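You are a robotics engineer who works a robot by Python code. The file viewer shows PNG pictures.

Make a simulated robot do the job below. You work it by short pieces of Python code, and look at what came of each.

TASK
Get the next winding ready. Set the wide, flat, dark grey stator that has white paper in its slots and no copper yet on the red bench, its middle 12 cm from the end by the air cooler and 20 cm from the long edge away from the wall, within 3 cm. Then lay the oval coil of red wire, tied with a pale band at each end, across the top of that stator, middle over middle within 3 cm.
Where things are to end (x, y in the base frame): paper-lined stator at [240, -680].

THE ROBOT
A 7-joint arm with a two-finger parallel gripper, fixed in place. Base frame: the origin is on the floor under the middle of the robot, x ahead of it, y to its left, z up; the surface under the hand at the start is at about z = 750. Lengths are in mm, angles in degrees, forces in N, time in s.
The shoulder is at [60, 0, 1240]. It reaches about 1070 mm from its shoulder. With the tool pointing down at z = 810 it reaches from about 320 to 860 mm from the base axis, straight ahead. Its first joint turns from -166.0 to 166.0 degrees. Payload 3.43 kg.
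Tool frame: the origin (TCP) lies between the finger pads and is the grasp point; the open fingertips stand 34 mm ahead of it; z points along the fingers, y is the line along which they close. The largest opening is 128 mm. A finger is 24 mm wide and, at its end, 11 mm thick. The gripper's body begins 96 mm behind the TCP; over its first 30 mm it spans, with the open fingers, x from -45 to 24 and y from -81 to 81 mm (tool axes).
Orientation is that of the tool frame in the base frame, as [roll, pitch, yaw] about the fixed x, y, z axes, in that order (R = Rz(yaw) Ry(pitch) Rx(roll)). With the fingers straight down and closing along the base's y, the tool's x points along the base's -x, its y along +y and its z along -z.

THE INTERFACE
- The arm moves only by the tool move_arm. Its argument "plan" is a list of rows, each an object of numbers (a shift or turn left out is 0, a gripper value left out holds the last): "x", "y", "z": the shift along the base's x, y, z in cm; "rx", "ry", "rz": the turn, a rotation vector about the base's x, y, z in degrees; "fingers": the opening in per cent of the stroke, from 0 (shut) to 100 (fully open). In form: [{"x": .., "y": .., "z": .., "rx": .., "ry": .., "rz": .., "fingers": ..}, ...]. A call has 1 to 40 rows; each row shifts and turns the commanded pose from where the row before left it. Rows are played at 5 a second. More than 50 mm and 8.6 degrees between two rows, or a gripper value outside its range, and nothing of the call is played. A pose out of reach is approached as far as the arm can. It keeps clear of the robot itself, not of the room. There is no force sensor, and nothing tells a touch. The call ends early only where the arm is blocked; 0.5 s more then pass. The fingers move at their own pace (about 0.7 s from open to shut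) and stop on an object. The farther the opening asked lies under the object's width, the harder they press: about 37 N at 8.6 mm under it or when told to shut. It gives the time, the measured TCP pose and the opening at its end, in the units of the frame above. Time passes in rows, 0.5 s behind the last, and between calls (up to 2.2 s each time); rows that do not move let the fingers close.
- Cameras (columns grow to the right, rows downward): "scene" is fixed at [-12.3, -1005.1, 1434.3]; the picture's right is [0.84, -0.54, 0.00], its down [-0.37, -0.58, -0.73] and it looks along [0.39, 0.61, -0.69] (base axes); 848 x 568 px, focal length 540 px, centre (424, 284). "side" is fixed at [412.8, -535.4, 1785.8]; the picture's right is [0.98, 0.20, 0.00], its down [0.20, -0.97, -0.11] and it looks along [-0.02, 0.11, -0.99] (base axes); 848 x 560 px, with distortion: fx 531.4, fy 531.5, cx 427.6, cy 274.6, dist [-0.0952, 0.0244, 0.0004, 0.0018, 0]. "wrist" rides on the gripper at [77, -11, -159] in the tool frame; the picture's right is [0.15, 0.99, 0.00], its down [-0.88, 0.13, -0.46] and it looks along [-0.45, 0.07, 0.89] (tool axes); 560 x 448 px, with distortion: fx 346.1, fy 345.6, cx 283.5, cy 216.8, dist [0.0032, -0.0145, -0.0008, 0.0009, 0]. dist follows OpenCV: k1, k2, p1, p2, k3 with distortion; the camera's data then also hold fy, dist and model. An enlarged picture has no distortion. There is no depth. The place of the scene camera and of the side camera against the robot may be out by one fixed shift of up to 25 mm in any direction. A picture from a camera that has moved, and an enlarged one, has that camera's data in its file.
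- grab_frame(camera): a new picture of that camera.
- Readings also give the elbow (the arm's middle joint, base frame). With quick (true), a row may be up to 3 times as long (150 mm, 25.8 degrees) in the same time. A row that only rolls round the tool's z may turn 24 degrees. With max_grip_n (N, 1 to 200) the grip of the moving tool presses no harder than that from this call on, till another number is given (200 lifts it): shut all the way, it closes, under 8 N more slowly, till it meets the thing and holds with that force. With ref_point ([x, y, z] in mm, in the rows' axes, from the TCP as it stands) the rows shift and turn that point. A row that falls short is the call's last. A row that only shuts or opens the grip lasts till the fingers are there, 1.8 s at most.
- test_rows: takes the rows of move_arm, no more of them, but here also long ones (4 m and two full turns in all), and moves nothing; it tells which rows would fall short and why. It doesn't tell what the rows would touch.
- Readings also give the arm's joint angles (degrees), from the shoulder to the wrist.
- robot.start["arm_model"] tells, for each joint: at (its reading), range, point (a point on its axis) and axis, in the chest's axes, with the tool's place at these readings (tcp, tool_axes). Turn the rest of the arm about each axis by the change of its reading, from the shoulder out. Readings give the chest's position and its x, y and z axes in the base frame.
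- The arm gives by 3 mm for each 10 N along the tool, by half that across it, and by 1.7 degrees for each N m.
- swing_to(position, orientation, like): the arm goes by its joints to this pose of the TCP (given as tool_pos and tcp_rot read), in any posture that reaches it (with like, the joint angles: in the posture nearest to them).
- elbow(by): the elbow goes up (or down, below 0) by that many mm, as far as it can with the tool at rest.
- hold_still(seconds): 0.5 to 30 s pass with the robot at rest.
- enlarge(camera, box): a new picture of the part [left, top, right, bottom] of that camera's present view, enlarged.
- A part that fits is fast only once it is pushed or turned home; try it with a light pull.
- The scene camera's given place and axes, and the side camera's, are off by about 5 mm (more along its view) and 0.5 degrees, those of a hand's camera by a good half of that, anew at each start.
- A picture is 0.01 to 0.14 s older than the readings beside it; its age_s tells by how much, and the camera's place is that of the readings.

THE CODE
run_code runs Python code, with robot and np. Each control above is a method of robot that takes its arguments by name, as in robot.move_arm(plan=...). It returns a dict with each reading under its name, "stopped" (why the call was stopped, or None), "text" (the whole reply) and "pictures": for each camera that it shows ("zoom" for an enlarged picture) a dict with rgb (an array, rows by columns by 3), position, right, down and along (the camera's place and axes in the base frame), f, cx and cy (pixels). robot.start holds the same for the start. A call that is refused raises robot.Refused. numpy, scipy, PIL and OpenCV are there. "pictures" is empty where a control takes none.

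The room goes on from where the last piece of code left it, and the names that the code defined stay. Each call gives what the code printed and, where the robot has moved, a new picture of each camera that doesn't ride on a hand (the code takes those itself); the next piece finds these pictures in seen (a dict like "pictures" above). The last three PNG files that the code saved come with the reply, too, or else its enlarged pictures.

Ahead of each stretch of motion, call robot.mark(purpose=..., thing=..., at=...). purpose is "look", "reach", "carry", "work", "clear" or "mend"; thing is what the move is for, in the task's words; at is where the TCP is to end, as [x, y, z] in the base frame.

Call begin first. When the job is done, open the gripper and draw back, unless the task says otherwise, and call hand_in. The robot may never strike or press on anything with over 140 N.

Request:
begin()

```text
The code runs in /workdir/runs/start0.
time_s: 0.0
tool_pos: [717.6, -283.4, 1049.8]
tcp_rot: [180.0, 0.0, -180.0]
opening: 127.8
joint angles: [55.2, 87.2, -76.5, 70.0, 82.6, -101.7, 13.8]
elbow: [343.6, -333.6, 1224.7]
chest position: [59.8, -0.6, 1240.3]
chest axes: [[1.0, 0.0002, 0.0001], [-0.0002, 1.0, 0.0001], [-0.0001, -0.0001, 1.0]]
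at 0 s; pictures: scene, side
```

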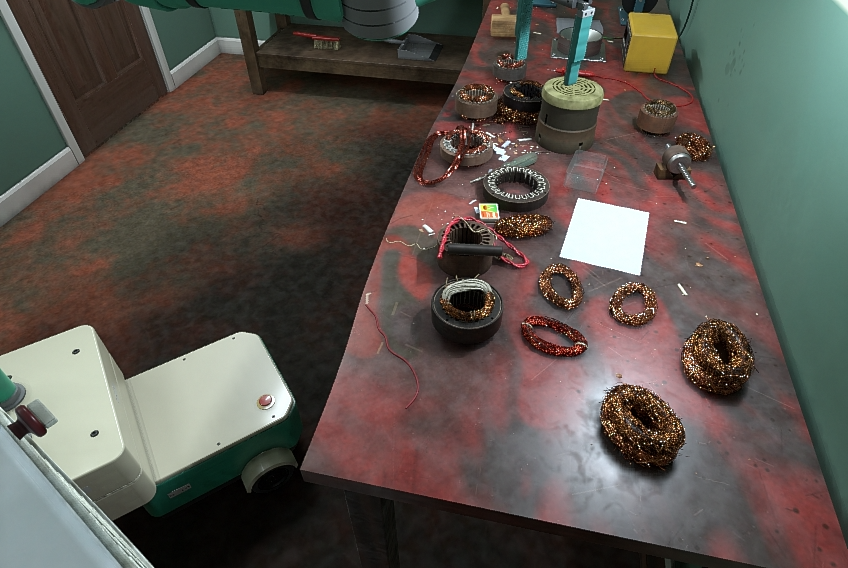

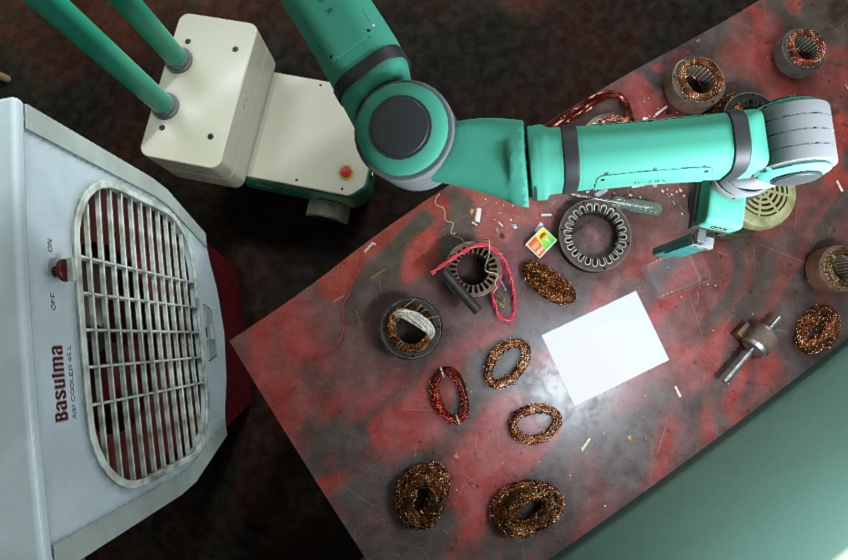

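```python
import numpy as np, json
from PIL import Image
print({k:v for k,v in robot.start.items() if k not in('pictures',)})
for c,p in robot.start['pictures'].items():
    print(c,{k:v for k,v in p.items() if k!='rgb'})
def save(r,name,key='zoom'):
    p=r['pictures'][key]; Image.fromarray(p['rgb'].astype(np.uint8)).save(name); return p
z1=save(robot.enlarge(camera='side',box=[520,170,680,290]),'z1.png')
z2=save(robot.enlarge(camera='scene',box=[450,135,590,235]),'z2.png')
z3=save(robot.enlarge(camera='side',box=[390,340,530,445]),'z3.png')
for z in (z1,z2,z3): print({k:(v if k!='rgb' else v.shape) for k,v in z.items()})
```

```text
{'stopped': None, 'text': 'time_s: 0.0\ntool_pos: [717.6, -283.4, 1049.8]\ntcp_rot: [180.0, 0.0, -180.0]\nopening: 127.8\njoint angles: [55.2, 87.2, -76.5, 70.0, 82.6, -101.7, 13.8]\nelbow: [343.6, -333.6, 1224.7]\nchest position: [59.8, -0.6, 1240.3]\nchest axes: [[1.0, 0.0002, 0.0001], [-0.0002, 1.0, 0.0001], [-0.0001, -0.0001, 1.0]]', 'time_s': 0.0, 'tool_pos': [717.6, -283.4, 1049.8], 'tcp_rot': [180.0, 0.0, -180.0], 'opening': 127.8, 'joint angles': [55.2, 87.2, -76.5, 70.0, 82.6, -101.7, 13.8], 'elbow': [343.6, -333.6, 1224.7], 'chest position': [59.8, -0.6, 1240.3], 'chest axes': [[1.0, 0.0002, 0.0001], [-0.0002, 1.0, 0.0001], [-0.0001, -0.0001, 1.0]], 'arm_model': {'at': [55.16, 87.21, -76.46, 70.01, 82.63, -101.68, 13.75], 'range': [[-164.0, 164.0], [-84.0, 124.0], [-147.0, 147.0], [2.0, 147.0], [-164.0, 164.0], [-115.0, 115.0], [-172.0, 172.0]], 'point': [[0.1, 0.1, 100.2], [0.1, 0.1, 0.2], [74.5, -106.8, -6.2], [280.7, -334.0, -11.5], [408.6, -344.1, 8.5], [657.8, -283.1, 61.7], [657.8, -283.1, -8.3]], 'axis': [[-0.0001, -0.0001, -1.0], [-0.8208, -0.5713, 0.0001], [0.5706, -0.8198, -0.0486], [-0.1651, -0.1725, 0.9711], [0.9511,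 0.2329, 0.2031], [0.2378, -0.9713, 0.0], [0.0005, 0.0001, -1.0]], 'slides': [False, False, False, False, False, False, False], 'tcp': [657.9, -283.1, -189.3], 'tool_axes': [[-1.0, -0.0001, -0.0005], [-0.0001, 1.0, 0.0001], [0.0005, 0.0001, -1.0]]}}
scene {'position': array([  -12.3, -1005.1,  1434.3]), 'right': array([ 0.8431, -0.5377,  0.    ]), 'down': array([-0.37  , -0.5801, -0.7257]), 'along': array([ 0.3902,  0.6118, -0.6881]), 'f': 540.1, 'cx': 424.0, 'cy': 284.0, 'age_s': 0.043}
wrist {'position': array([ 640.1, -295.2, 1209.3]), 'right': array([-1.459e-01,  9.893e-01, -2.000e-04]), 'down': array([0.8801, 0.1299, 0.4567]), 'along': array([ 0.4518,  0.0665, -0.8896]), 'f': 346.1, 'cx': 283.5, 'cy': 216.8, 'fy': 345.6, 'dist': array([ 0.0032, -0.0145, -0.0008,  0.0009,  0.    ]), 'model': 'radial', 'age_s': 0.035}
side {'position': array([ 412.8, -535.4, 1785.8]), 'right': array([0.9791, 0.2033, 0.    ]), 'down': array([ 0.202 , -0.9727, -0.1146]), 'along': array([-0.0233,  0.1122, -0.9934]), 'f': 531.4, 'cx': 427.6, 'cy': 274.6, 'fy': 531.5, 'dist': array([-0.0952,  0.0244,  0.0004,  0.0018,  0.    ]), 'model': 'radial', 'age_s': 0.049}
{'position': array([ 412.8, -535.4, 1785.8]), 'right': array([0.9791, 0.2033, 0.    ]), 'down': array([ 0.202 , -0.9727, -0.1146]), 'along': array([-0.0233,  0.1122, -0.9934]), 'f': 2448.4, 'cx': -383.8, 'cy': 493.2, 'age_s': 0.049, 'rgb': (565, 848, 3)}
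{'position': array([  -12.3, -1005.1,  1434.3]), 'right': array([ 0.8431, -0.5377,  0.    ]), 'down': array([-0.37  , -0.5801, -0.7257]), 'along': array([ 0.3902,  0.6118, -0.6881]), 'f': 3068.0, 'cx': -121.3, 'cy': 846.3, 'age_s': 0.043, 'rgb': (568, 848, 3)}
{'position': array([ 412.8, -535.4, 1785.8]), 'right': array([0.9791, 0.2033, 0.    ]), 'down': array([ 0.202 , -0.9727, -0.1146]), 'along': array([-0.0233,  0.1122, -0.9934]), 'f': 2808.4, 'cx': 251.1, 'cy': -346.1, 'age_s': 0.049, 'rgb': (565, 848, 3)}
at 0 s; pictures: z1.png, z2.png, z3.png
```

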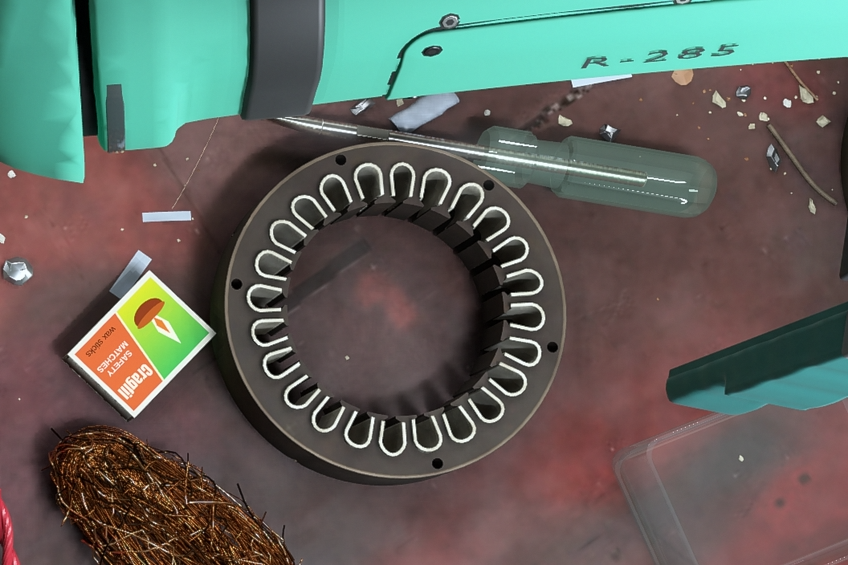

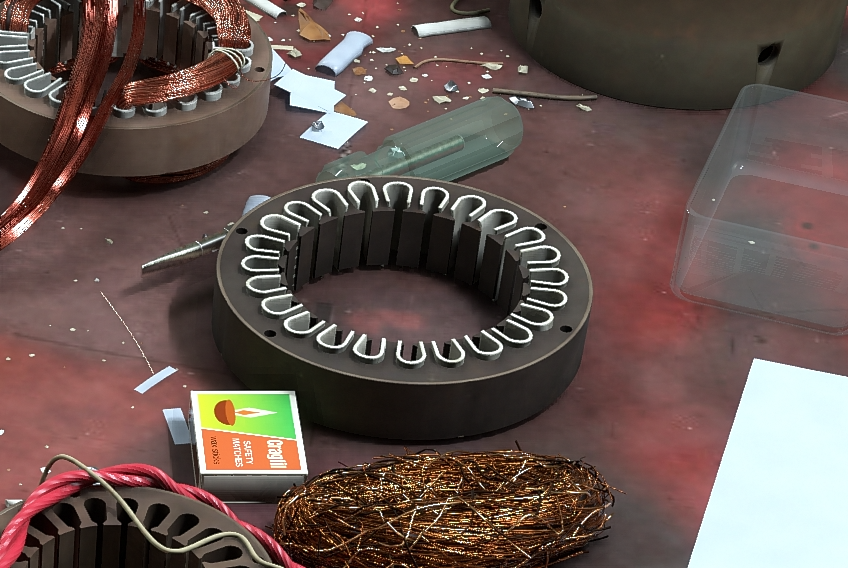

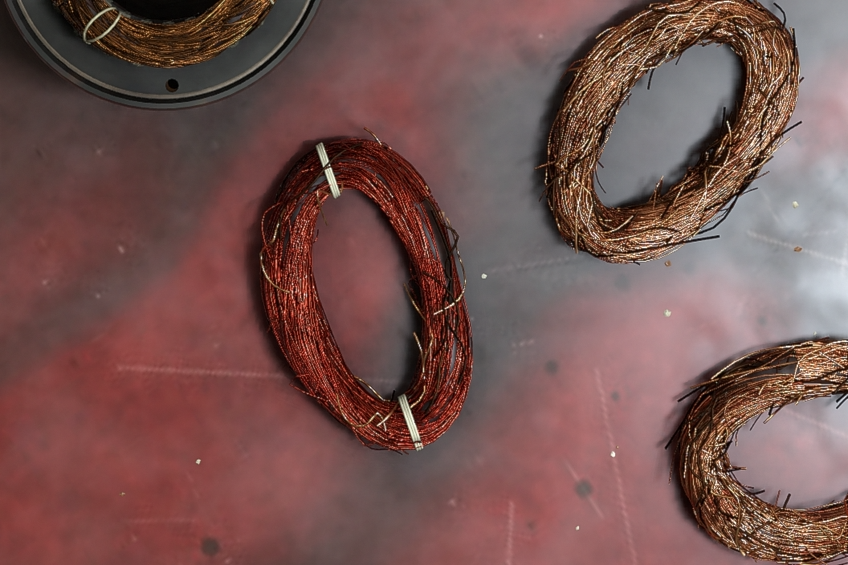

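```python
w0=save(robot.grab_frame(camera='wrist'),'w0.png','wrist')
z4=save(robot.enlarge(camera='scene',box=[500,295,610,375]),'z4.png')
z5=save(robot.enlarge(camera='side',box=[200,260,530,560]),'z5.png')
for z in (w0,z4,z5): print({k:(v if k!='rgb' else v.shape) for k,v in z.items()})
```

```text
{'position': array([ 640.1, -295.2, 1209.3]), 'right': array([-1.459e-01,  9.893e-01, -2.000e-04]), 'down': array([0.8801, 0.1299, 0.4567]), 'along': array([ 0.4518,  0.0665, -0.8896]), 'f': 346.1, 'cx': 283.5, 'cy': 216.8, 'fy': 345.6, 'dist': array([ 0.0032, -0.0145, -0.0008,  0.0009,  0.    ]), 'model': 'radial', 'age_s': 0.035, 'rgb': (448, 560, 3)}
{'position': array([  -12.3, -1005.1,  1434.3]), 'right': array([ 0.8431, -0.5377,  0.    ]), 'down': array([-0.37  , -0.5801, -0.7257]), 'along': array([ 0.3902,  0.6118, -0.6881]), 'f': 3835.0, 'cx': -506.1, 'cy': -78.1, 'age_s': 0.043, 'rgb': (568, 848, 3)}
{'position': array([ 412.8, -535.4, 1785.8]), 'right': array([0.9791, 0.2033, 0.    ]), 'down': array([ 0.202 , -0.9727, -0.1146]), 'along': array([-0.0233,  0.1122, -0.9934]), 'f': 959.0, 'cx': 544.3, 'cy': 26.8, 'age_s': 0.049, 'rgb': (565, 848, 3)}
at 0 s; pictures: w0.png, z4.png, z5.png
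```

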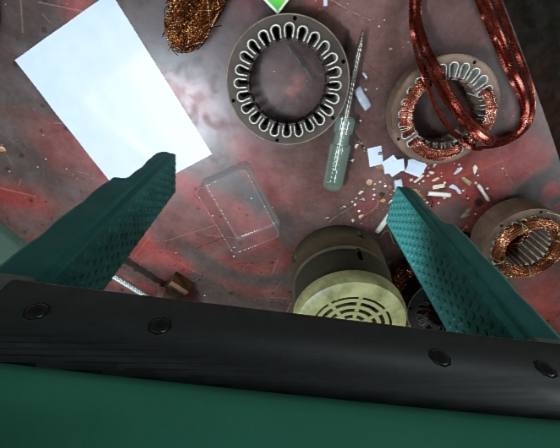

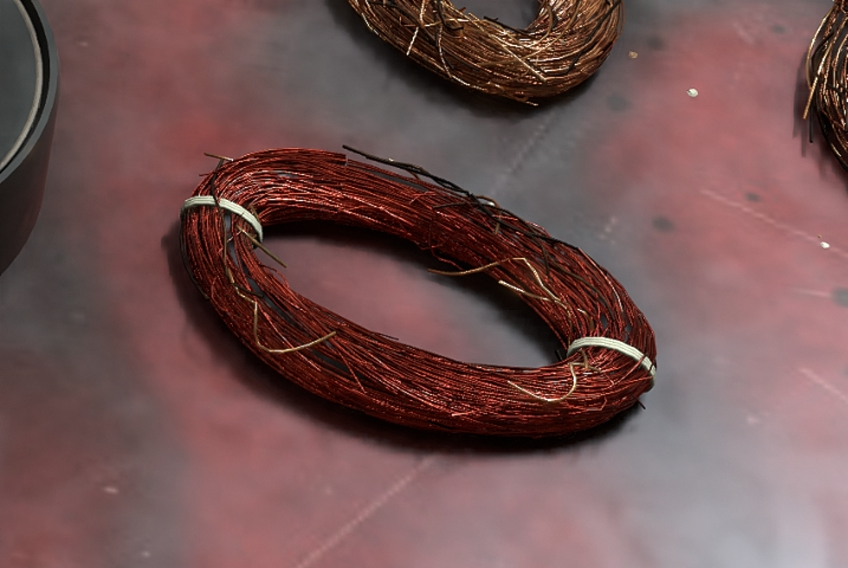

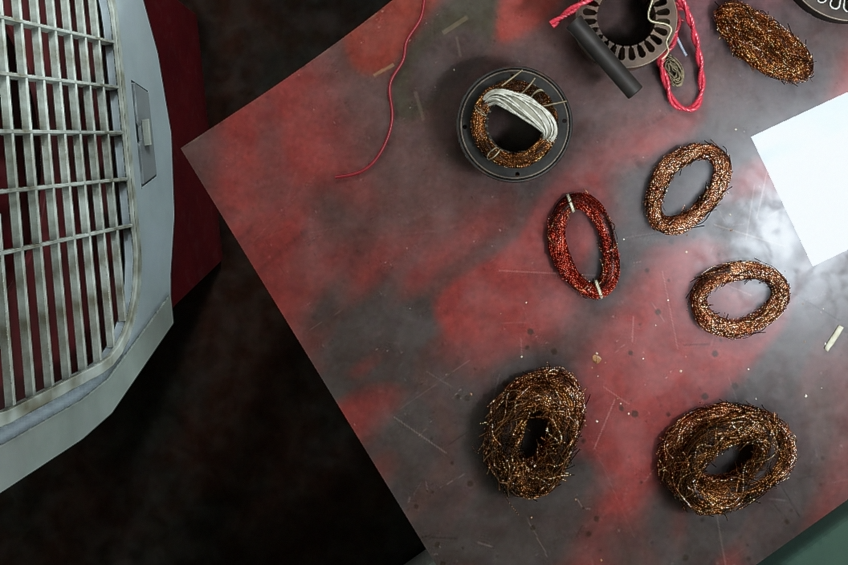

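```python
import cv2
def ray(p,u,v):
    if 'dist' in p and p['dist'] is not None:
        K=np.array([[p['f'],0,p['cx']],[0,p.get('fy',p['f']),p['cy']],[0,0,1]])
        x,y=cv2.undistortPoints(np.array([[[u,v]]],float),K,np.array(p['dist'],float))[0,0]
    else:
        x,y=(u-p['cx'])/p['f'],(v-p['cy'])/p['f']
    d=p['along']+x*p['right']+y*p['down']
    return np.array(p['position'],float),d/np.linalg.norm(d)
def onz(p,u,v,z):
    o,d=ray(p,u,v); return o+d*(z-o[2])/d[2]
def tri(*obs):
    A=np.zeros((3,3));b=np.zeros(3);rs=[ray(*o) for o in obs]
    for o,d in rs:
        M=np.eye(3)-np.outer(d,d);A+=M;b+=M@o
    X=np.linalg.solve(A,b)
    return X,[round(float(np.linalg.norm(np.cross(X-o,d))),1) for o,d in rs]
def proj(p,X):
    v=np.array(X,float)-p['position']; x,y=v@p['right']/(v@p['along']),v@p['down']/(v@p['along'])
    if 'dist' in p:
        k1,k2,p1,p2,k3=p['dist'];r2=x*x+y*y;s=1+k1*r2+k2*r2*r2+k3*r2**3
        x,y=x*s+2*p1*x*y+p2*(r2+2*x*x),y*s+p1*(r2+2*y*y)+2*p2*x*y
    return np.array([p['cx']+p['f']*x,p['cy']+p.get('fy',p['f'])*y])
np.set_printoptions(precision=1,suppress=True)
w1=save(robot.enlarge(camera='wrist',box=[200,0,390,160]),'w1.png')
print({k:(v if k!='rgb' else v.shape) for k,v in w1.items()})
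w2=save(robot.enlarge(camera='wrist',box=[0,0,280,224]),'w2.png')
for uv in [(341,160),(489,185),(552,347),(437,463),(236,284)]: print('side',onz(z1,*uv,785))
for uv in [(242,231),(270,333),(566,329),(541,227)]: print('scene',onz(z2,*uv,785))
```

```text
{'position': array([ 640.1, -295.2, 1209.3]), 'right': array([-0.1,  1. , -0. ]), 'down': array([0.9, 0.1, 0.5]), 'along': array([ 0.5,  0.1, -0.9]), 'f': 961.1, 'cx': 248.4, 'cy': 603.2, 'age_s': 0.035, 'rgb': (445, 560, 3)}
side [ 657.5 -223.5  785. ]
side [ 719.8 -221.4  785. ]
side [ 756.6 -283.8  785. ]
side [ 717.9 -341.3  785. ]
side [ 623.7 -284.3  785. ]
scene [ 662.9 -209.9  785. ]
scene [ 628.9 -271.5  785. ]
scene [ 723.9 -328.9  785. ]
scene [ 763.2 -270.4  785. ]
at 0 s; pictures: w1.png, w2.png
```

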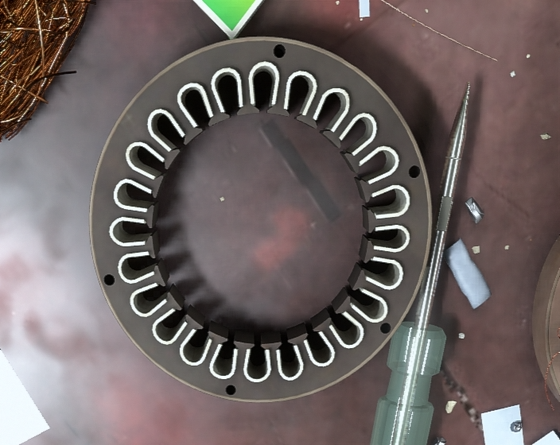

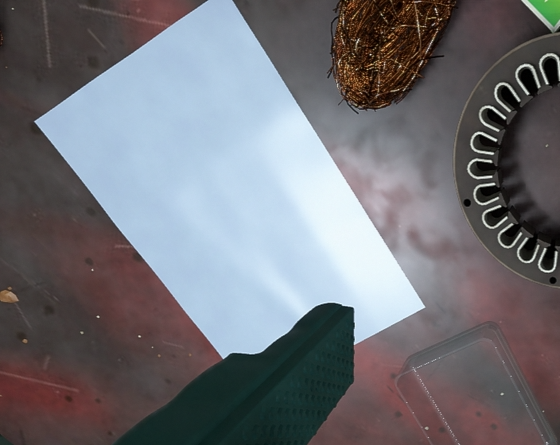

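```python
z6=save(robot.enlarge(camera='side',box=[530,280,690,410]),'z6.png')
z7=save(robot.enlarge(camera='scene',box=[540,180,680,285]),'z7.png')
z8=save(robot.enlarge(camera='scene',box=[490,0,630,100]),'z8.png')
for uv in [(279.5,50.5),(414.5,171.5),(385,328),(230.5,390),(109,280)]: print('wrist',onz(w1,*uv,785))
for uv in [(35,122),(424,307)]: print('wrist',onz(w2,*uv,750))
```

```text
wrist [ 618.4 -286.4  785. ]
wrist [ 652.2 -225.8  785. ]
wrist [ 714.6 -224.5  785. ]
wrist [ 751.1 -287.   785. ]
wrist [ 712.1 -344.3  785. ]
wrist [ 709.2 -616.   750. ]
wrist [ 791.9 -372.4  750. ]
at 0 s; pictures: z6.png, z7.png, z8.png
```

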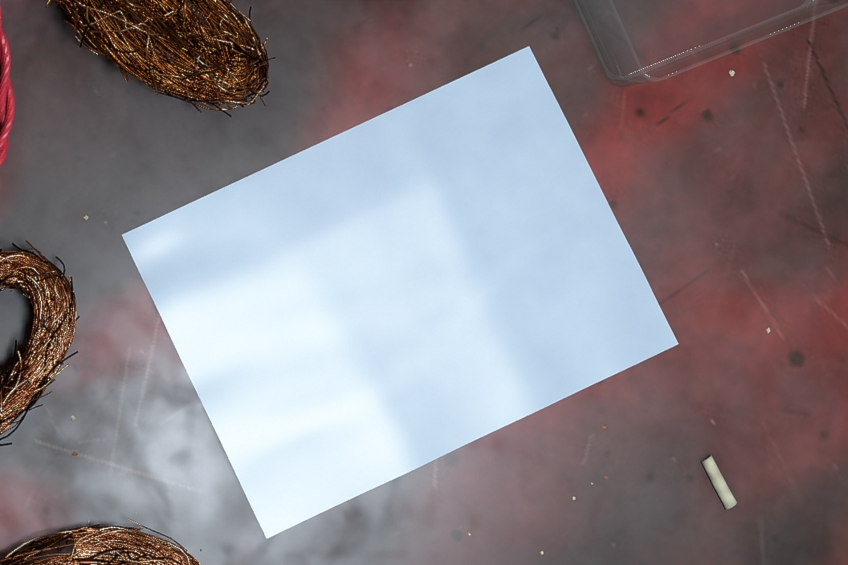

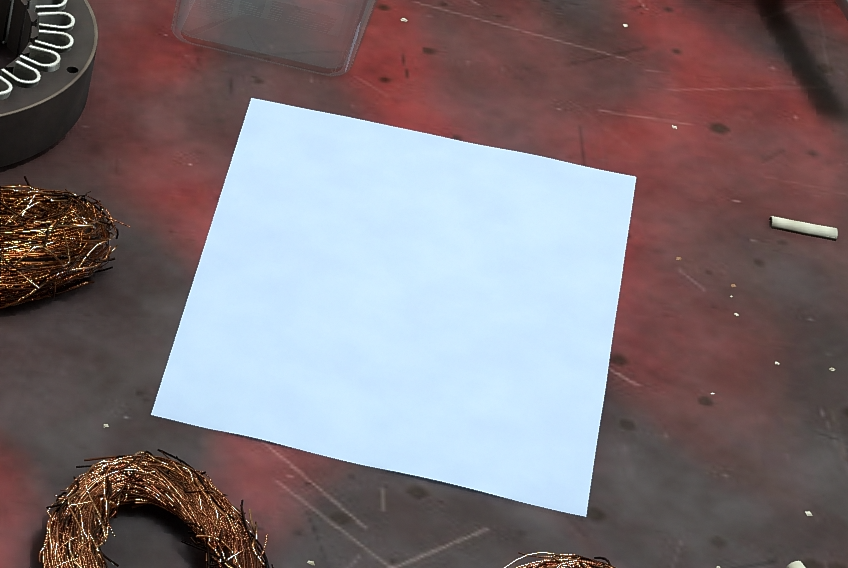

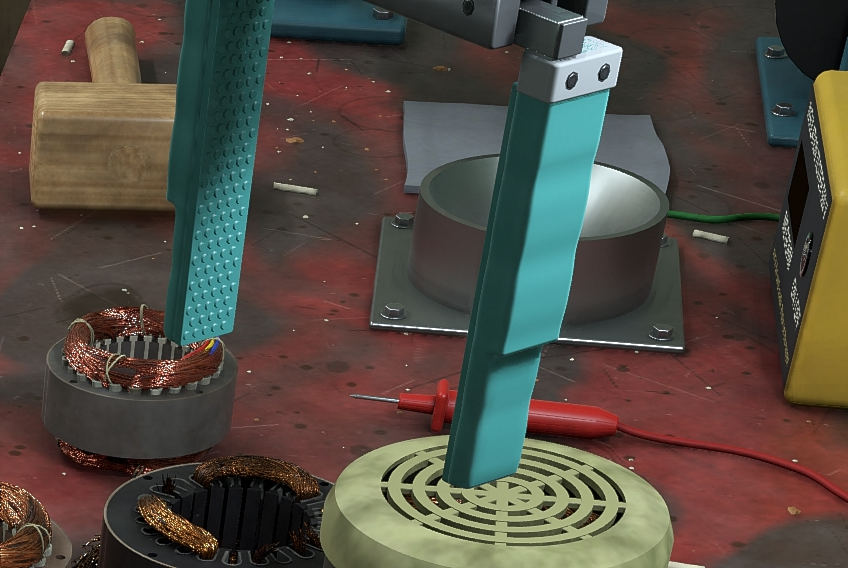

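```python
from scipy.optimize import least_squares
from scipy.spatial.transform import Rotation as Rot
obs={
'h1':[('side',z1,236,284),('scene',z2,270,333),('wrist',w1,279.5,50.5)],
'h2':[('side',z1,341,160),('scene',z2,242,231),('wrist',w1,414.5,171.5)],
'h3':[('side',z1,489,185),('wrist',w1,385,328)],
'h4':[('side',z1,552,347),('scene',z2,541,227),('wrist',w1,230.5,390)],
'h5':[('side',z1,437,463),('scene',z2,566,329),('wrist',w1,109,280)],
'p1':[('side',z6,122,235),('scene',z7,151,415)],
'p2':[('side',z6,529,46),('scene',z7,252,98),('wrist',w2,424,307)],
'p3':[('side',z6,678,344),('scene',z7,636,177)],
'p4':[('side',z6,267,538),('scene',z7,586,516),('wrist',w2,35,122)],
'c1':[('side',z6,732,73),('scene',z7,404,20)],
'c2':[('side',z6,768,330),('scene',z7,674,127)],
'c3':[('side',z6,86,217),('scene',z7,106,425)],
'c4':[('side',z3,668,313),('scene',z4,692,92)],
'c5':[('side',z3,613,454),('scene',z4,825,244)],
}
known=[('scene',z8,183,346,[705.6,-219.5,1015.8]),('scene',z8,232,332,[729.6,-219.5,1015.8]),('scene',z8,446,482,[705.6,-347.3,1015.8])]
def corr(p,cam,x):
    i={'scene':3,'side':9,'wrist':15}[cam]
    q=dict(p); R=Rot.from_rotvec(np.radians(x[i+3:i+6])).as_matrix()
    q['position']=p['position']+x[i:i+3]+(x[0:3] if cam!='wrist' else 0)
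    for k in('right','down','along'): q[k]=R@p[k]
    return q
names=list(obs)
X0=[tri(*[(o[1],o[2],o[3]) for o in obs[n]])[0] for n in names]
for n in names: print(n,tri(*[(o[1],o[2],o[3]) for o in obs[n]]))
def res(x):
    r=list(x[0:3]/14)
    for i,(s,a) in zip((3,9,15),((3.5,.35),(3.5,.35),(2,.2))):
        r+=list(x[i:i+3]/s)+list(x[i+3:i+6]/a)
    for j,n in enumerate(names):
        X=x[21+3*j:24+3*j]
        for cam,p,u,v in obs[n]: r+=list((proj(corr(p,cam,x),X)-[u,v])/1.2)
        if n[0]=='c': r.append((X[2]-751)/3)
    for cam,p,u,v,X in known: r+=list((proj(corr(p,cam,x),X)-[u,v])/5)
    return np.array(r)
sol=least_squares(res,np.r_[np.zeros(21),np.ravel(X0)])
cal=sol.x[:21]
print(np.round(cal,2).tolist(),sol.cost)
for j,n in enumerate(names): print(n,sol.x[21+3*j:24+3*j])
print(res(sol.x)[-6:])
```

```text
h1 (array([ 619.1, -286.3,  796.9]), [2.3, 2.4, 0.4])
h2 (array([ 652. , -226.9,  797.7]), [2.4, 2.7, 1.0])
h3 (array([ 710.1, -230. ,  814.4]), [0.9, 0.9])
h4 (array([ 748.8, -286.7,  798.7]), [2.9, 2.0, 1.4])
h5 (array([ 711.3, -342.8,  797.7]), [2.9, 1.8, 1.3])
p1 (array([ 624.4, -488.7,  767.8]), [2.4, 2.4])
p2 (array([ 786.9, -368.9,  771.8]), [3.3, 1.4, 2.1])
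p3 (array([ 875.4, -486.2,  770.6]), [2.1, 2.1])
p4 (array([ 709.6, -606.1,  767.8]), [3.9, 1.0, 3.6])
c1 (array([ 880.7, -361.5,  771.2]), [2.2, 2.2])
c2 (array([ 913.6, -472. ,  771.1]), [2.0, 2.0])
c3 (array([ 607.2, -484.3,  767.9]), [2.2, 2.2])
c4 (array([ 580.2, -619.3,  766.9]), [2.6, 2.6])
c5 (array([ 570.4, -671.3,  767. ]), [2.5, 2.5])
[-9.02, -8.05, -2.62, -0.7, -1.36, -0.69, -0.19, 0.2, -0.21, 0.14, 0.85, 0.52, 0.22, -0.05, -0.22, -0.02, -0.17, -2.16, -0.04, 0.04, 0.09] 4.586891531146078
h1 [ 617.9 -287.   778.7]
h2 [ 652.1 -225.7  778.4]
h3 [ 714.7 -224.3  779.2]
h4 [ 751.6 -287.   778.6]
h5 [ 712.4 -344.9  778.7]
p1 [ 621.6 -493.7  750.9]
p2 [ 790.1 -371.5  751.9]
p3 [ 877.  -491.9  752.2]
p4 [ 708.9 -613.9  751.7]
c1 [ 883.5 -364.8  751.8]
c2 [ 916.1 -477.5  752.2]
c3 [ 604.2 -489.1  751.1]
c4 [ 575.9 -626.   750.7]
c5 [ 565.7 -678.7  751.1]
[-0.   0.5  0.9  0.3 -0.8 -0.2]
at 0 s; pictures: none, as the robot has not moved
```

```python
C=lambda p,cam: corr(p,cam,cal)
Z1,Z3,Z5,Z6=[C(p,'side') for p in(z1,z3,z5,z6)]
Z2,Z4=[C(p,'scene') for p in(z2,z4)]
W1=C(w1,'wrist')
def circ(P):
    P=np.array(P)[:,:2];A=np.c_[2*P,np.ones(len(P))];s=np.linalg.lstsq(A,(P**2).sum(1),rcond=None)[0];return s[:2],np.sqrt(s[2]+s[:2]@s[:2])
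print('outer',circ([onz(W1,*uv,778.7) for uv in [(262,37),(90,222),(431,215),(262,402),(140,100),(381,95),(140,345)]]))
print('outer side',circ([onz(Z1,*uv,778.7) for uv in [(225,310),(566,312),(396,142),(396,479)]]))
print('bore',circ([onz(W1,*uv,778.7) for uv in [(263,108),(152,222),(370,222),(261,337)]]))
# bottom edge from scene
for z in (745,748,751,754): 
    P=[onz(Z2,*uv,z) for uv in [(400,439),(300,424),(500,426),(560,396)]]
    print(z,[round(float(np.linalg.norm(p[:2]-[684.8,-286.8])),1) for p in P])
# coil
print('bandA',tri((Z3,326,168),(Z4,226,203)))
print('bandB',tri((Z3,410,422),(Z4,612,343)))
for nm,uv in dict(Aout=(320,142),Ain=(337,196),Bin=(402,395),Bout=(420,450),Lout=(272,322),Lin=(320,305),Rin=(413,283),Rout=(463,270)).items(): print(nm,onz(Z3,*uv,761))
# bench edges
cor=onz(Z5,181,148,751);e1=onz(Z5,388,2,751);e2=onz(Z5,426,552,751)
print(cor,e1,e2)
a=(e1-cor)/np.linalg.norm(e1-cor);b=(e2-cor)/np.linalg.norm(e2-cor)
print(np.round(a,3).tolist(),np.round(b,3).tolist(),a@b,cor+120*a+200*b)
SC=C(robot.start['pictures']['scene'],'scene');SD=C(robot.start['pictures']['side'],'side')
print(onz(SC,301,469,751),onz(SC,424,150,751),onz(SC,770,567,751))
for nm,uv in dict(match_tip=(215,334),match2=(152,271),match3=(132,416)).items(): print(nm,onz(Z1,*uv,765))
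for nm,uv in dict(sd_tip=(275,120),sd_h0=(480,150),sd_h1=(715,188)).items(): print(nm,onz(Z1,*uv,760))
```

```text
outer (array([ 685.2, -283.5]), np.float64(70.6101365980548))
outer side (array([ 685. , -284.3]), np.float64(71.34338246634593))
bore (array([ 682.5, -284.1]), np.float64(45.04696779565045))
745 [57.2, 63.7, 58.5, 65.3]
748 [61.3, 67.3, 61.5, 66.3]
751 [65.5, 70.9, 64.6, 67.6]
754 [69.7, 74.6, 67.8, 69.1]
bandA (array([ 445.3, -600.2,  764.6]), [1.0, 1.0])
bandB (array([ 491.2, -680.5,  764.8]), [0.1, 0.1])
Aout [ 440.8 -591.1  761. ]
Ain [ 450.6 -608.6  761. ]
Bin [ 486.9 -672.3  761. ]
Bout [ 496.8 -689.7  761. ]
Lout [ 436.5 -656.6  761. ]
Lin [ 452.1 -647.4  761. ]
Rin [ 483.2 -633.2  761. ]
Rout [ 499.8 -625.2  761. ]
[  27.  -626.9  751. ] [ 209.1 -429.1  751. ] [ 370.5 -973.4  751. ]
[0.677, 0.736, 0.0] [0.704, -0.71, 0.0] -0.04562044861974301 [ 249.1 -680.7  751. ]
[  28.8 -628.9  751. ] [619.1 -15.8 751. ] [  443.1 -1041.7   751. ]
match_tip [ 615.8 -306.5  765. ]
match2 [ 585.  -285.2  765. ]
match3 [ 587.5 -348.   765. ]
sd_tip [ 626.1 -208.4  760. ]
sd_h0 [ 714.4 -203.8  760. ]
sd_h1 [ 815.6 -200.2  760. ]
at 0 s; pictures: none, as the robot has not moved
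```

```python
z9=save(robot.enlarge(camera='side',box=[360,215,560,370]),'z9.png')
z10=save(robot.enlarge(camera='scene',box=[390,200,590,355]),'z10.png')
z11=save(robot.enlarge(camera='scene',box=[0,330,340,568]),'z11.png')
print([onz(Z5,*uv,751) for uv in [(336,177),(365,169),(385,148),(393,120)]])
for z in (745,748,751,754): 
    P=[onz(Z2,*uv,z) for uv in [(400,439),(300,424),(500,426),(560,396)]]
    print(z,[round(float(np.linalg.norm(p[:2]-[685,-284])),1) for p in P])
print('cooler knob',tri((SD,62,268),(SC,30,421)))
```

```text
[array([ 196. , -623.8,  751. ]), array([ 224.4, -609.4,  751. ]), array([ 240.4, -583.5,  751. ]), array([ 242.3, -552.7,  751. ])]
745 [59.5, 64.7, 61.3, 67.6]
748 [63.6, 68.3, 64.3, 68.7]
751 [67.8, 72.1, 67.4, 70.1]
754 [72.0, 75.8, 70.6, 71.7]
cooler knob (array([-195.2, -555.9,  965.4]), [3.5, 3.5])
at 0 s; pictures: z9.png, z10.png, z11.png
```

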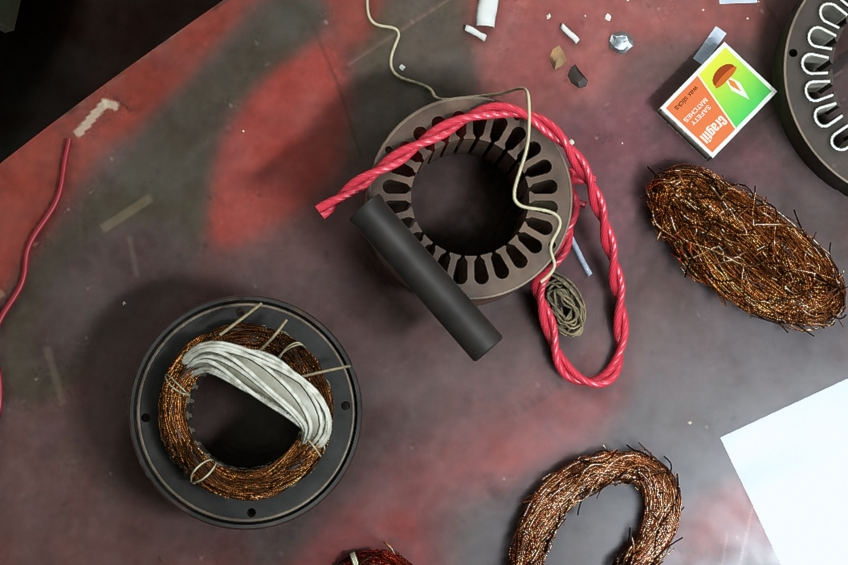

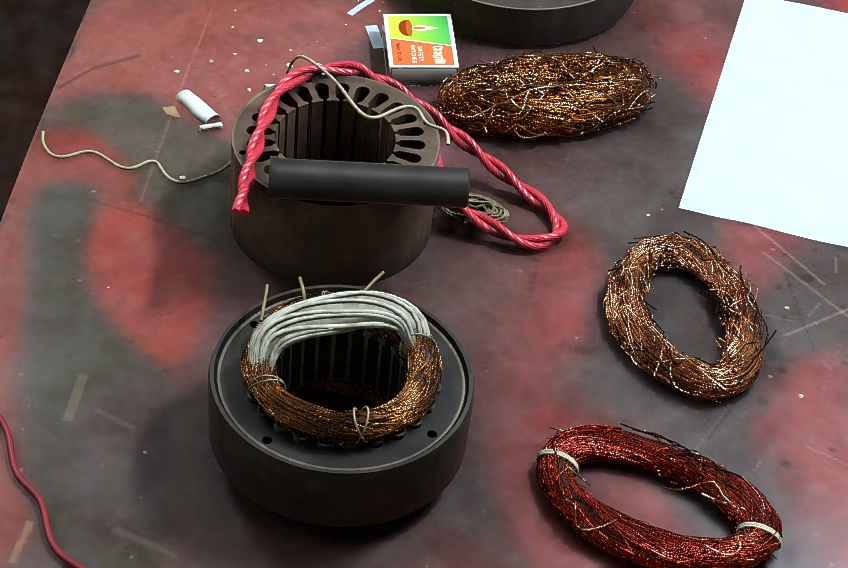

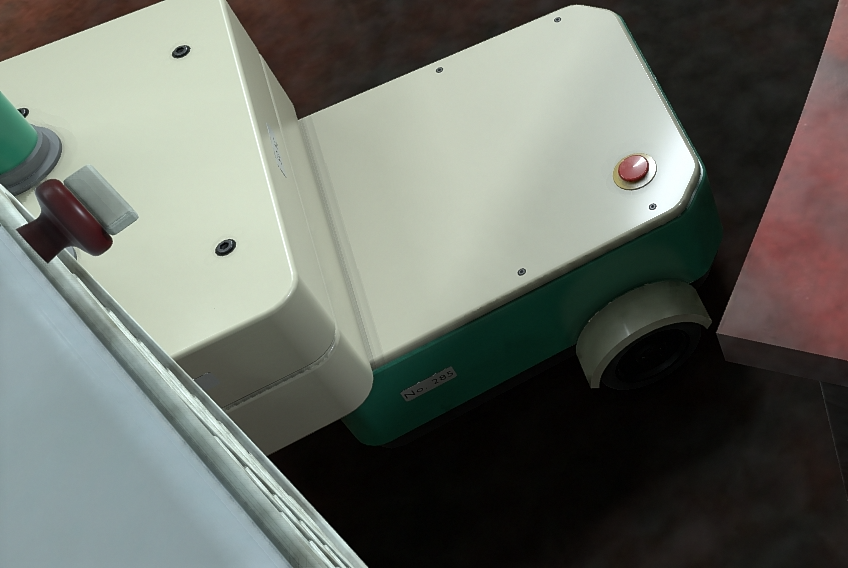

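```python
Z9=C(z9,'side');Z10=C(z10,'scene')
print('rod',tri((Z9,487,349),(Z10,468,184)),'cord',tri((Z9,323,211),(Z10,240,211)),'stick',tri((Z9,351,367),(Z10,383,272)),tri((Z9,261,304),(Z10,266,285)))
print('bundle',[onz(Z9,*uv,770) for uv in [(760,196),(815,245),(845,290),(840,320)]])
cmd=dict(p=np.array([717.6,-283.4,1049.8]),yaw=0.,f=100.)
def rows_for(wps,step=40,ease=True,nmin=2,smooth=0):
    # wps: list of (x,y,z,yaw,fingers); one flowing path through them
    P=np.array([np.r_[cmd['p'],cmd['yaw'],cmd['f']]]+[list(w) for w in wps],float)
    d=np.maximum(np.linalg.norm(np.diff(P[:,:3],axis=0),axis=1),np.abs(np.diff(P[:,3]))*step/7.5)+1e-6
    s=np.r_[0,np.cumsum(d)];L=s[-1]
    ss=np.linspace(0,L,801);Q=np.stack([np.interp(ss,s,P[:,k]) for k in range(5)],1)
    if smooth:
        from scipy.ndimage import gaussian_filter1d
        pad=np.r_[2*Q[0]-Q[:0:-1],Q,2*Q[-1]-Q[-2::-1]]
        Q=gaussian_filter1d(pad,smooth/L*800,axis=0)[800:1601]
    n=nmin
    while True:
        t=(np.arange(n)+.5)/n
        v=np.minimum(1,np.minimum(t,1-t)*n/2.5) if ease else np.ones(n)
        u=np.r_[0,np.cumsum(v)]/v.sum()*L
        if np.diff(u).max()<=step: break
        n+=1
    R=np.stack([np.interp(u,ss,Q[:,k]) for k in range(5)],1)
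    D=np.diff(R,axis=0)
    return [dict(x=D[i,0]/10,y=D[i,1]/10,z=D[i,2]/10,rz=D[i,3],fingers=float(np.clip(R[i+1,4],0,100))) for i in range(n)],P[-1]
def go(wps,kw={},**k):
    rows,end=rows_for(wps,**k)
    r=robot.move_arm(plan=rows,**kw)
    cmd.update(p=end[:3].copy(),yaw=end[3],f=end[4])
    print(len(rows),'rows',r['text']); return r
def test(wps,**k):
    rows,end=rows_for(wps,**k); print(len(rows),robot.test_rows(plan=rows)['text'])
test([(685,-341,850,0,40),(685,-341,789,0,40),(685,-341,930,0,40),(202,-718,930,-50,40),(202,-718,789,-50,40)],step=48)
robot.mark(purpose='reach',thing='paper-lined stator',at=[685,-341,789])
r=go([(685,-341,900,0,42),(685,-341,845,0,40)],smooth=20)
w3=save(robot.grab_frame(camera='wrist'),'w3.png','wrist')
```

```text
rod (array([ 485.3, -476.9,  817.6]), [0.3, 0.3]) cord (array([ 390.4, -423.3,  805.9]), [0.1, 0.1]) stick (array([ 419.8, -498.5,  809.6]), [0.4, 0.4]) (array([ 369. , -476.5,  809.9]), [0.2, 0.2])
bundle [array([ 615.9, -364.7,  770. ]), array([ 649. , -384.7,  770. ]), array([ 668.6, -405.1,  770. ]), array([ 668.6, -421.3,  770. ])]
27 every row is in reach
8 rows time_s: 2.2
tool_pos: [684.4, -339.3, 846.9]
tcp_rot: [179.9, -0.1, -179.9]
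opening: 51.9
joint angles: [61.0, 73.6, -84.9, 68.1, 73.0, -88.5, 6.5]
elbow: [295.8, -347.3, 1120.9]
joints allow a turn about the tool's z of: [170.0, -180.0]
chest position: [59.8, -0.6, 1240.3]
chest axes: [[1.0, 0.0002, 0.0], [-0.0002, 1.0, 0.0001], [0.0, -0.0001, 1.0]]
at 2 s; pictures: scene, side, w3.png
```

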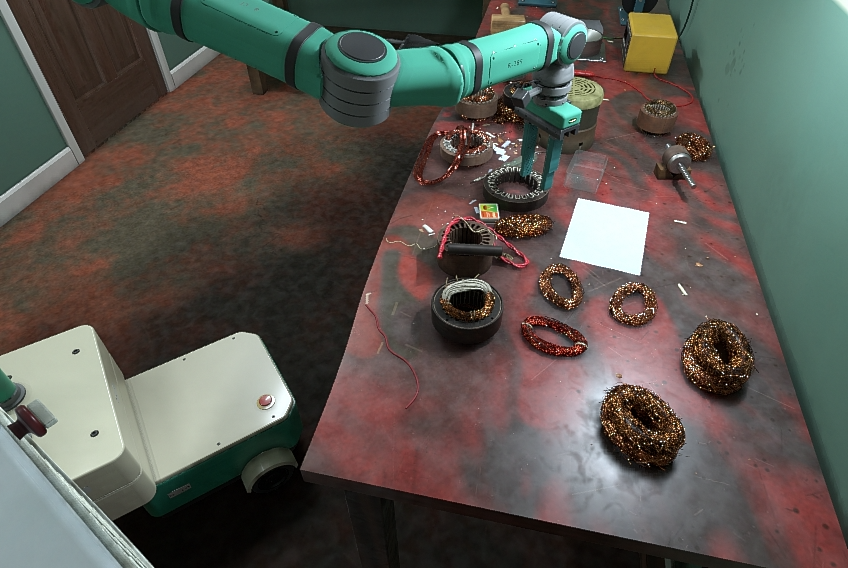

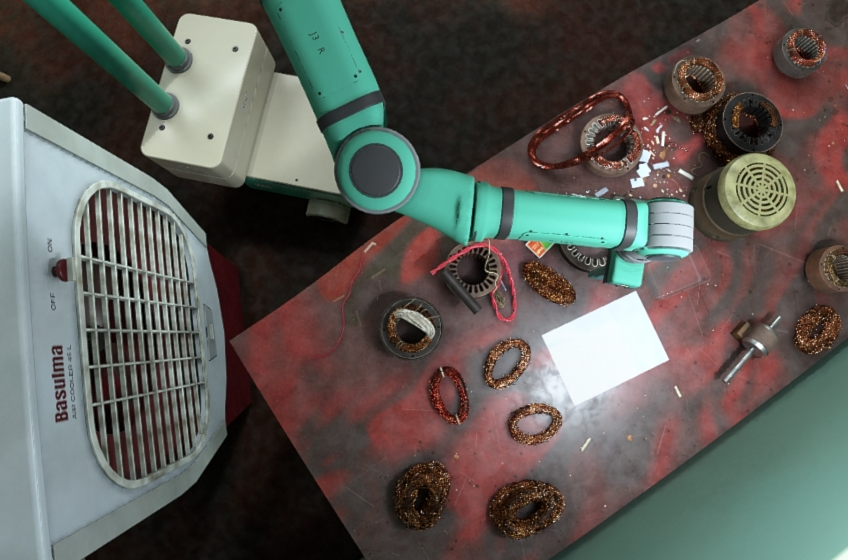

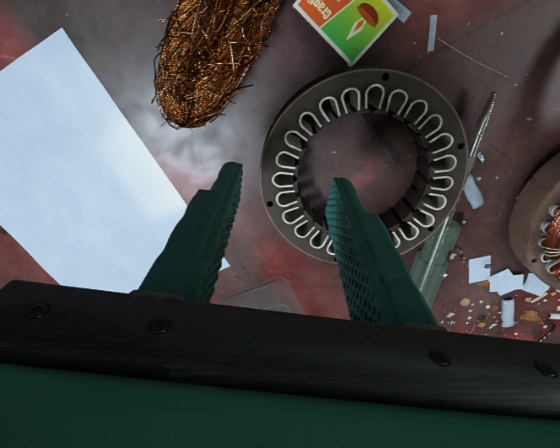

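```python
w4=save(robot.enlarge(camera='wrist',box=[220,50,500,274]),'w4.png')
def Cw(p):
    # wrist correction, carried along with the hand
    A0=np.stack([w0[k] for k in('right','down','along')],1);A=np.stack([p[k] for k in('right','down','along')],1)
    T=A@np.linalg.inv(A0)
    x=cal.copy();x[15:18]=T@cal[15:18];x[18:21]=T@cal[18:21]
    return corr(p,'wrist',x)
W3=Cw(w3);W4=Cw(w4)
print(w3['position'],w4['position'])
for j,n in enumerate(names[:5]): print(n,proj(W4,sol.x[21+3*j:24+3*j]))
print(proj(W3,sol.x[21+15:24+15]))
```

```text
[ 607.4 -352.5 1006.4] [ 607.4 -352.5 1006.4]
h1 [334.1  55.6]
h2 [481.9 193.2]
h3 [422.8 356.5]
h4 [237.3 416. ]
h5 [105.  306.9]
[64.1 29. ]
at 2 s; pictures: w4.png
```

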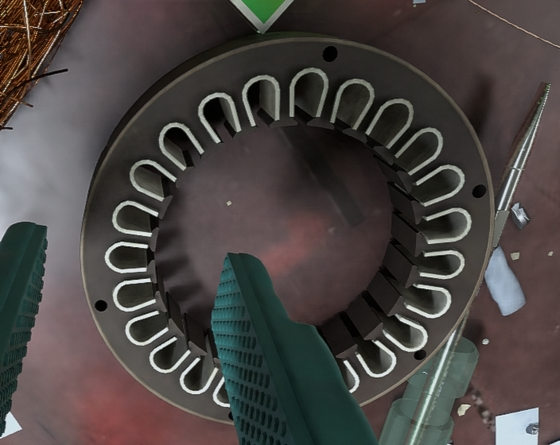

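```python
robot.mark(purpose='reach',thing='paper-lined stator',at=[685,-342,789])
rows,end=rows_for([(685,-343.3,787.5,0,40)],step=22)
rows+= [dict(fingers=40),dict(fingers=0)]
r=robot.move_arm(plan=rows); cmd.update(p=end[:3].copy(),yaw=end[3],f=0.)
print(r['text'])
w5=save(robot.grab_frame(camera='wrist'),'w5.png','wrist')
z12=save(robot.enlarge(camera='scene',box=[450,135,590,235]),'z12.png')
```

```text
time_s: 4.1
tool_pos: [683.9, -342.2, 789.9]
tcp_rot: [179.8, -0.1, -179.7]
opening: 27.3
joint angles: [59.7, 70.3, -87.0, 63.4, 71.1, -83.9, 3.9]
elbow: [300.1, -332.9, 1096.5]
joints allow a turn about the tool's z of: [180.0, -170.0]
chest position: [59.8, -0.6, 1240.3]
chest axes: [[1.0, 0.0002, 0.0001], [-0.0002, 1.0, 0.0001], [-0.0001, -0.0001, 1.0]]
at 4 s; pictures: scene, side, w5.png, z12.png
```

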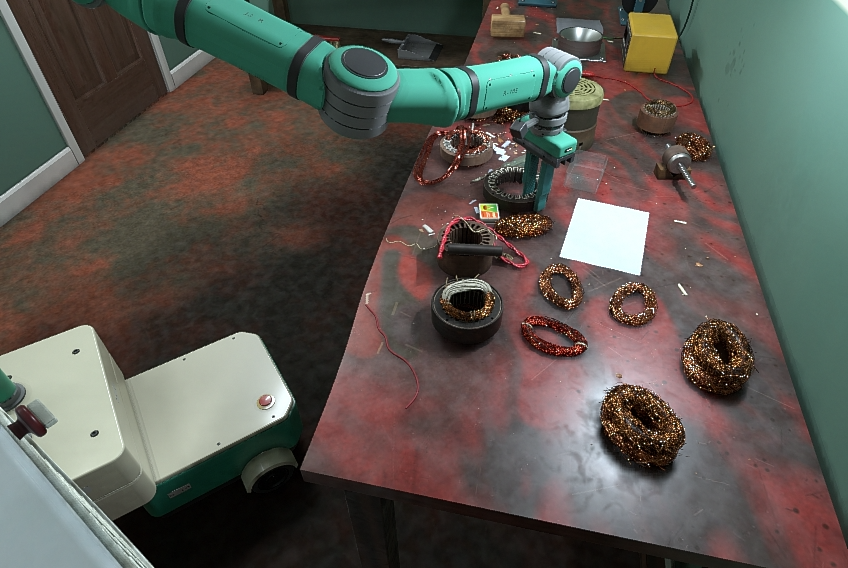

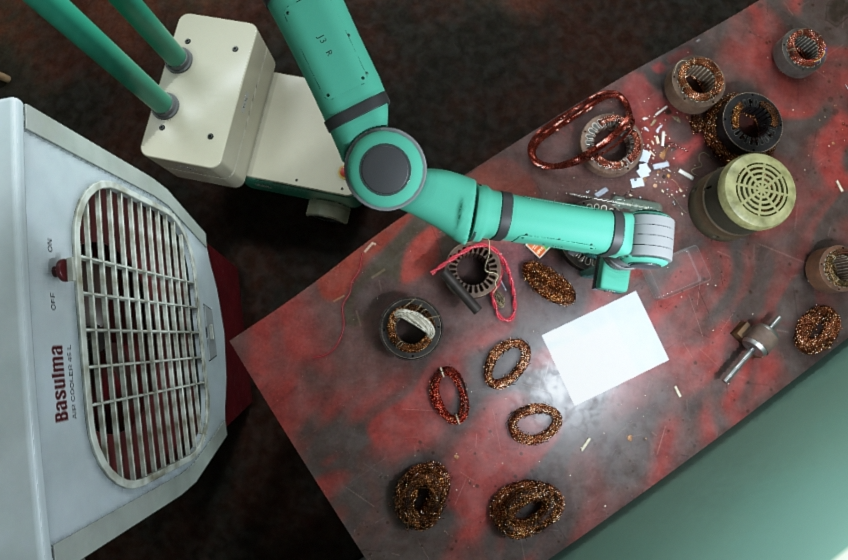

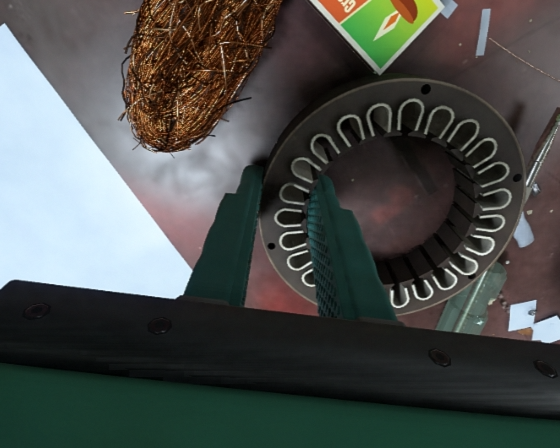

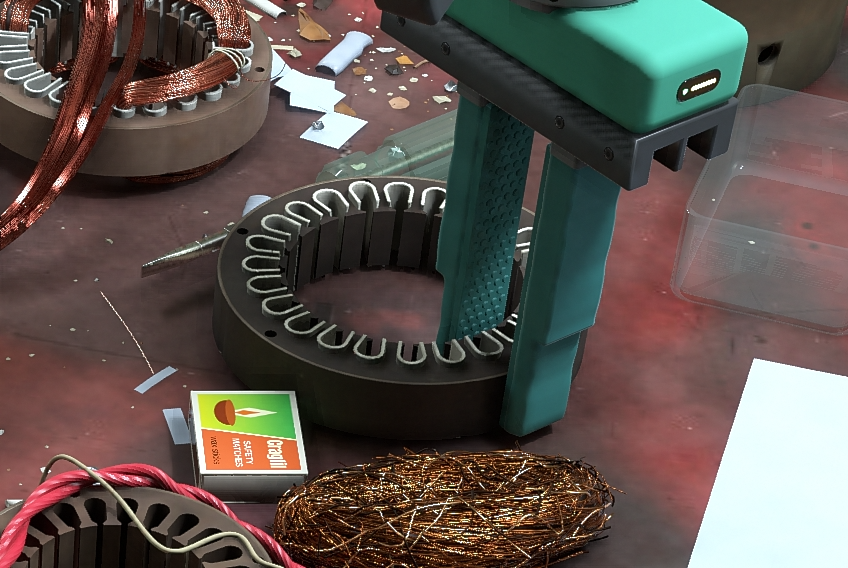

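```python
robot.mark(purpose='carry',thing='paper-lined stator',at=[202,-718,790])
r=go([(685,-343.3,832,0,0)],step=15)
w6=save(robot.grab_frame(camera='wrist'),'w6.png','wrist')
z13=save(robot.enlarge(camera='scene',box=[450,120,590,220]),'z13.png')
```

```text
6 rows time_s: 5.9
tool_pos: [685.6, -341.7, 833.7]
tcp_rot: [-179.8, -0.2, -180.0]
opening: 27.3
joint angles: [60.6, 72.5, -84.9, 67.1, 71.6, -87.9, 6.0]
elbow: [297.5, -345.2, 1112.3]
joints allow a turn about the tool's z of: [170.0, -180.0]
chest position: [59.5, -0.7, 1240.3]
chest axes: [[1.0, 0.0009, -0.0002], [-0.0009, 1.0, 0.0002], [0.0002, -0.0002, 1.0]]
at 6 s; pictures: scene, side, w6.png, z13.png
```

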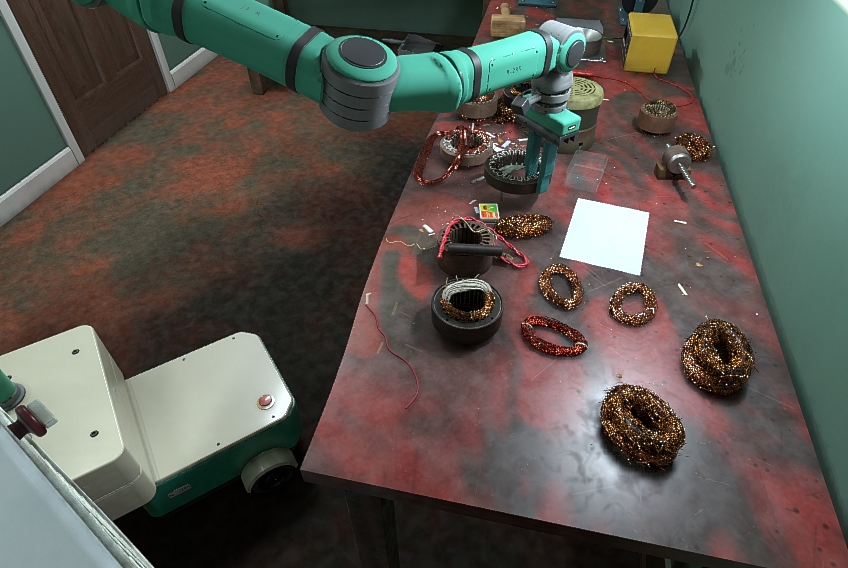

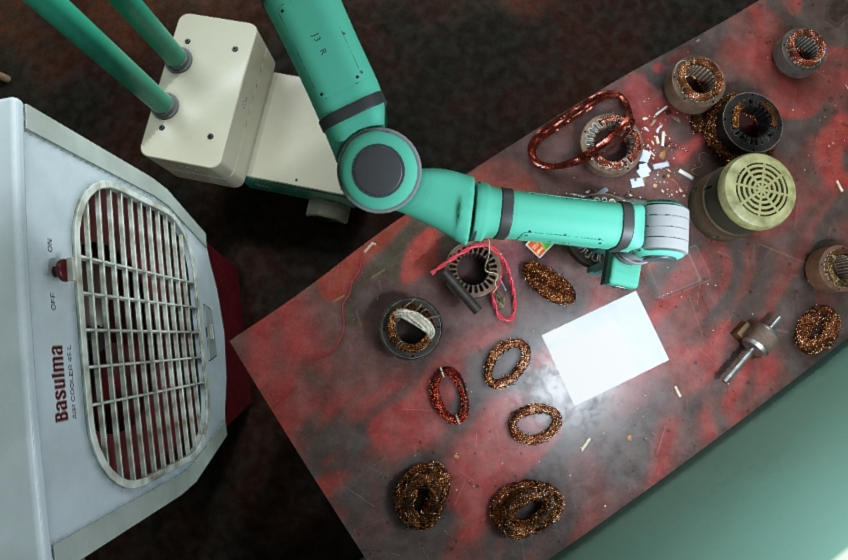

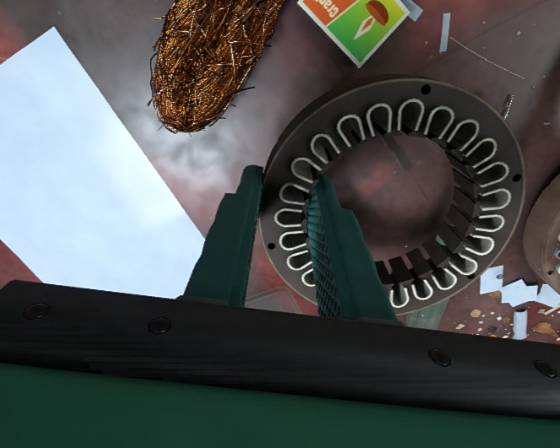

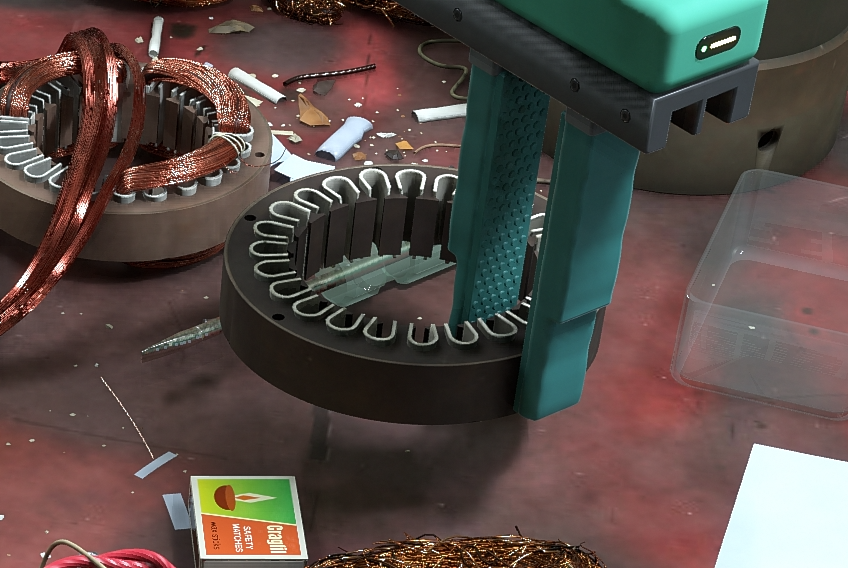

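```python
robot.mark(purpose='carry',thing='paper-lined stator',at=[202,-721,790])
r=go([(680,-347,915,0,0),(207,-718,915,-50,0),(202,-722,825,-50,0)],step=36,smooth=22)
w7=save(robot.grab_frame(camera='wrist'),'w7.png','wrist')
z14=save(robot.enlarge(camera='scene',box=[290,300,590,500]),'z14.png')
```

```text
24 rows time_s: 11.9
tool_pos: [203.4, -722.3, 825.5]
tcp_rot: [-179.9, -0.1, 130.1]
opening: 27.3
joint angles: [106.9, 71.9, -82.3, 59.0, 70.6, -87.1, 1.3]
elbow: [-22.3, -410.9, 1111.1]
joints allow a turn about the tool's z of: [180.0, -170.0]
chest position: [59.9, -0.9, 1240.3]
chest axes: [[1.0, 0.0002, 0.0001], [-0.0002, 1.0, 0.0004], [-0.0001, -0.0004, 1.0]]
at 12 s; pictures: scene, side, w7.png, z14.png
```

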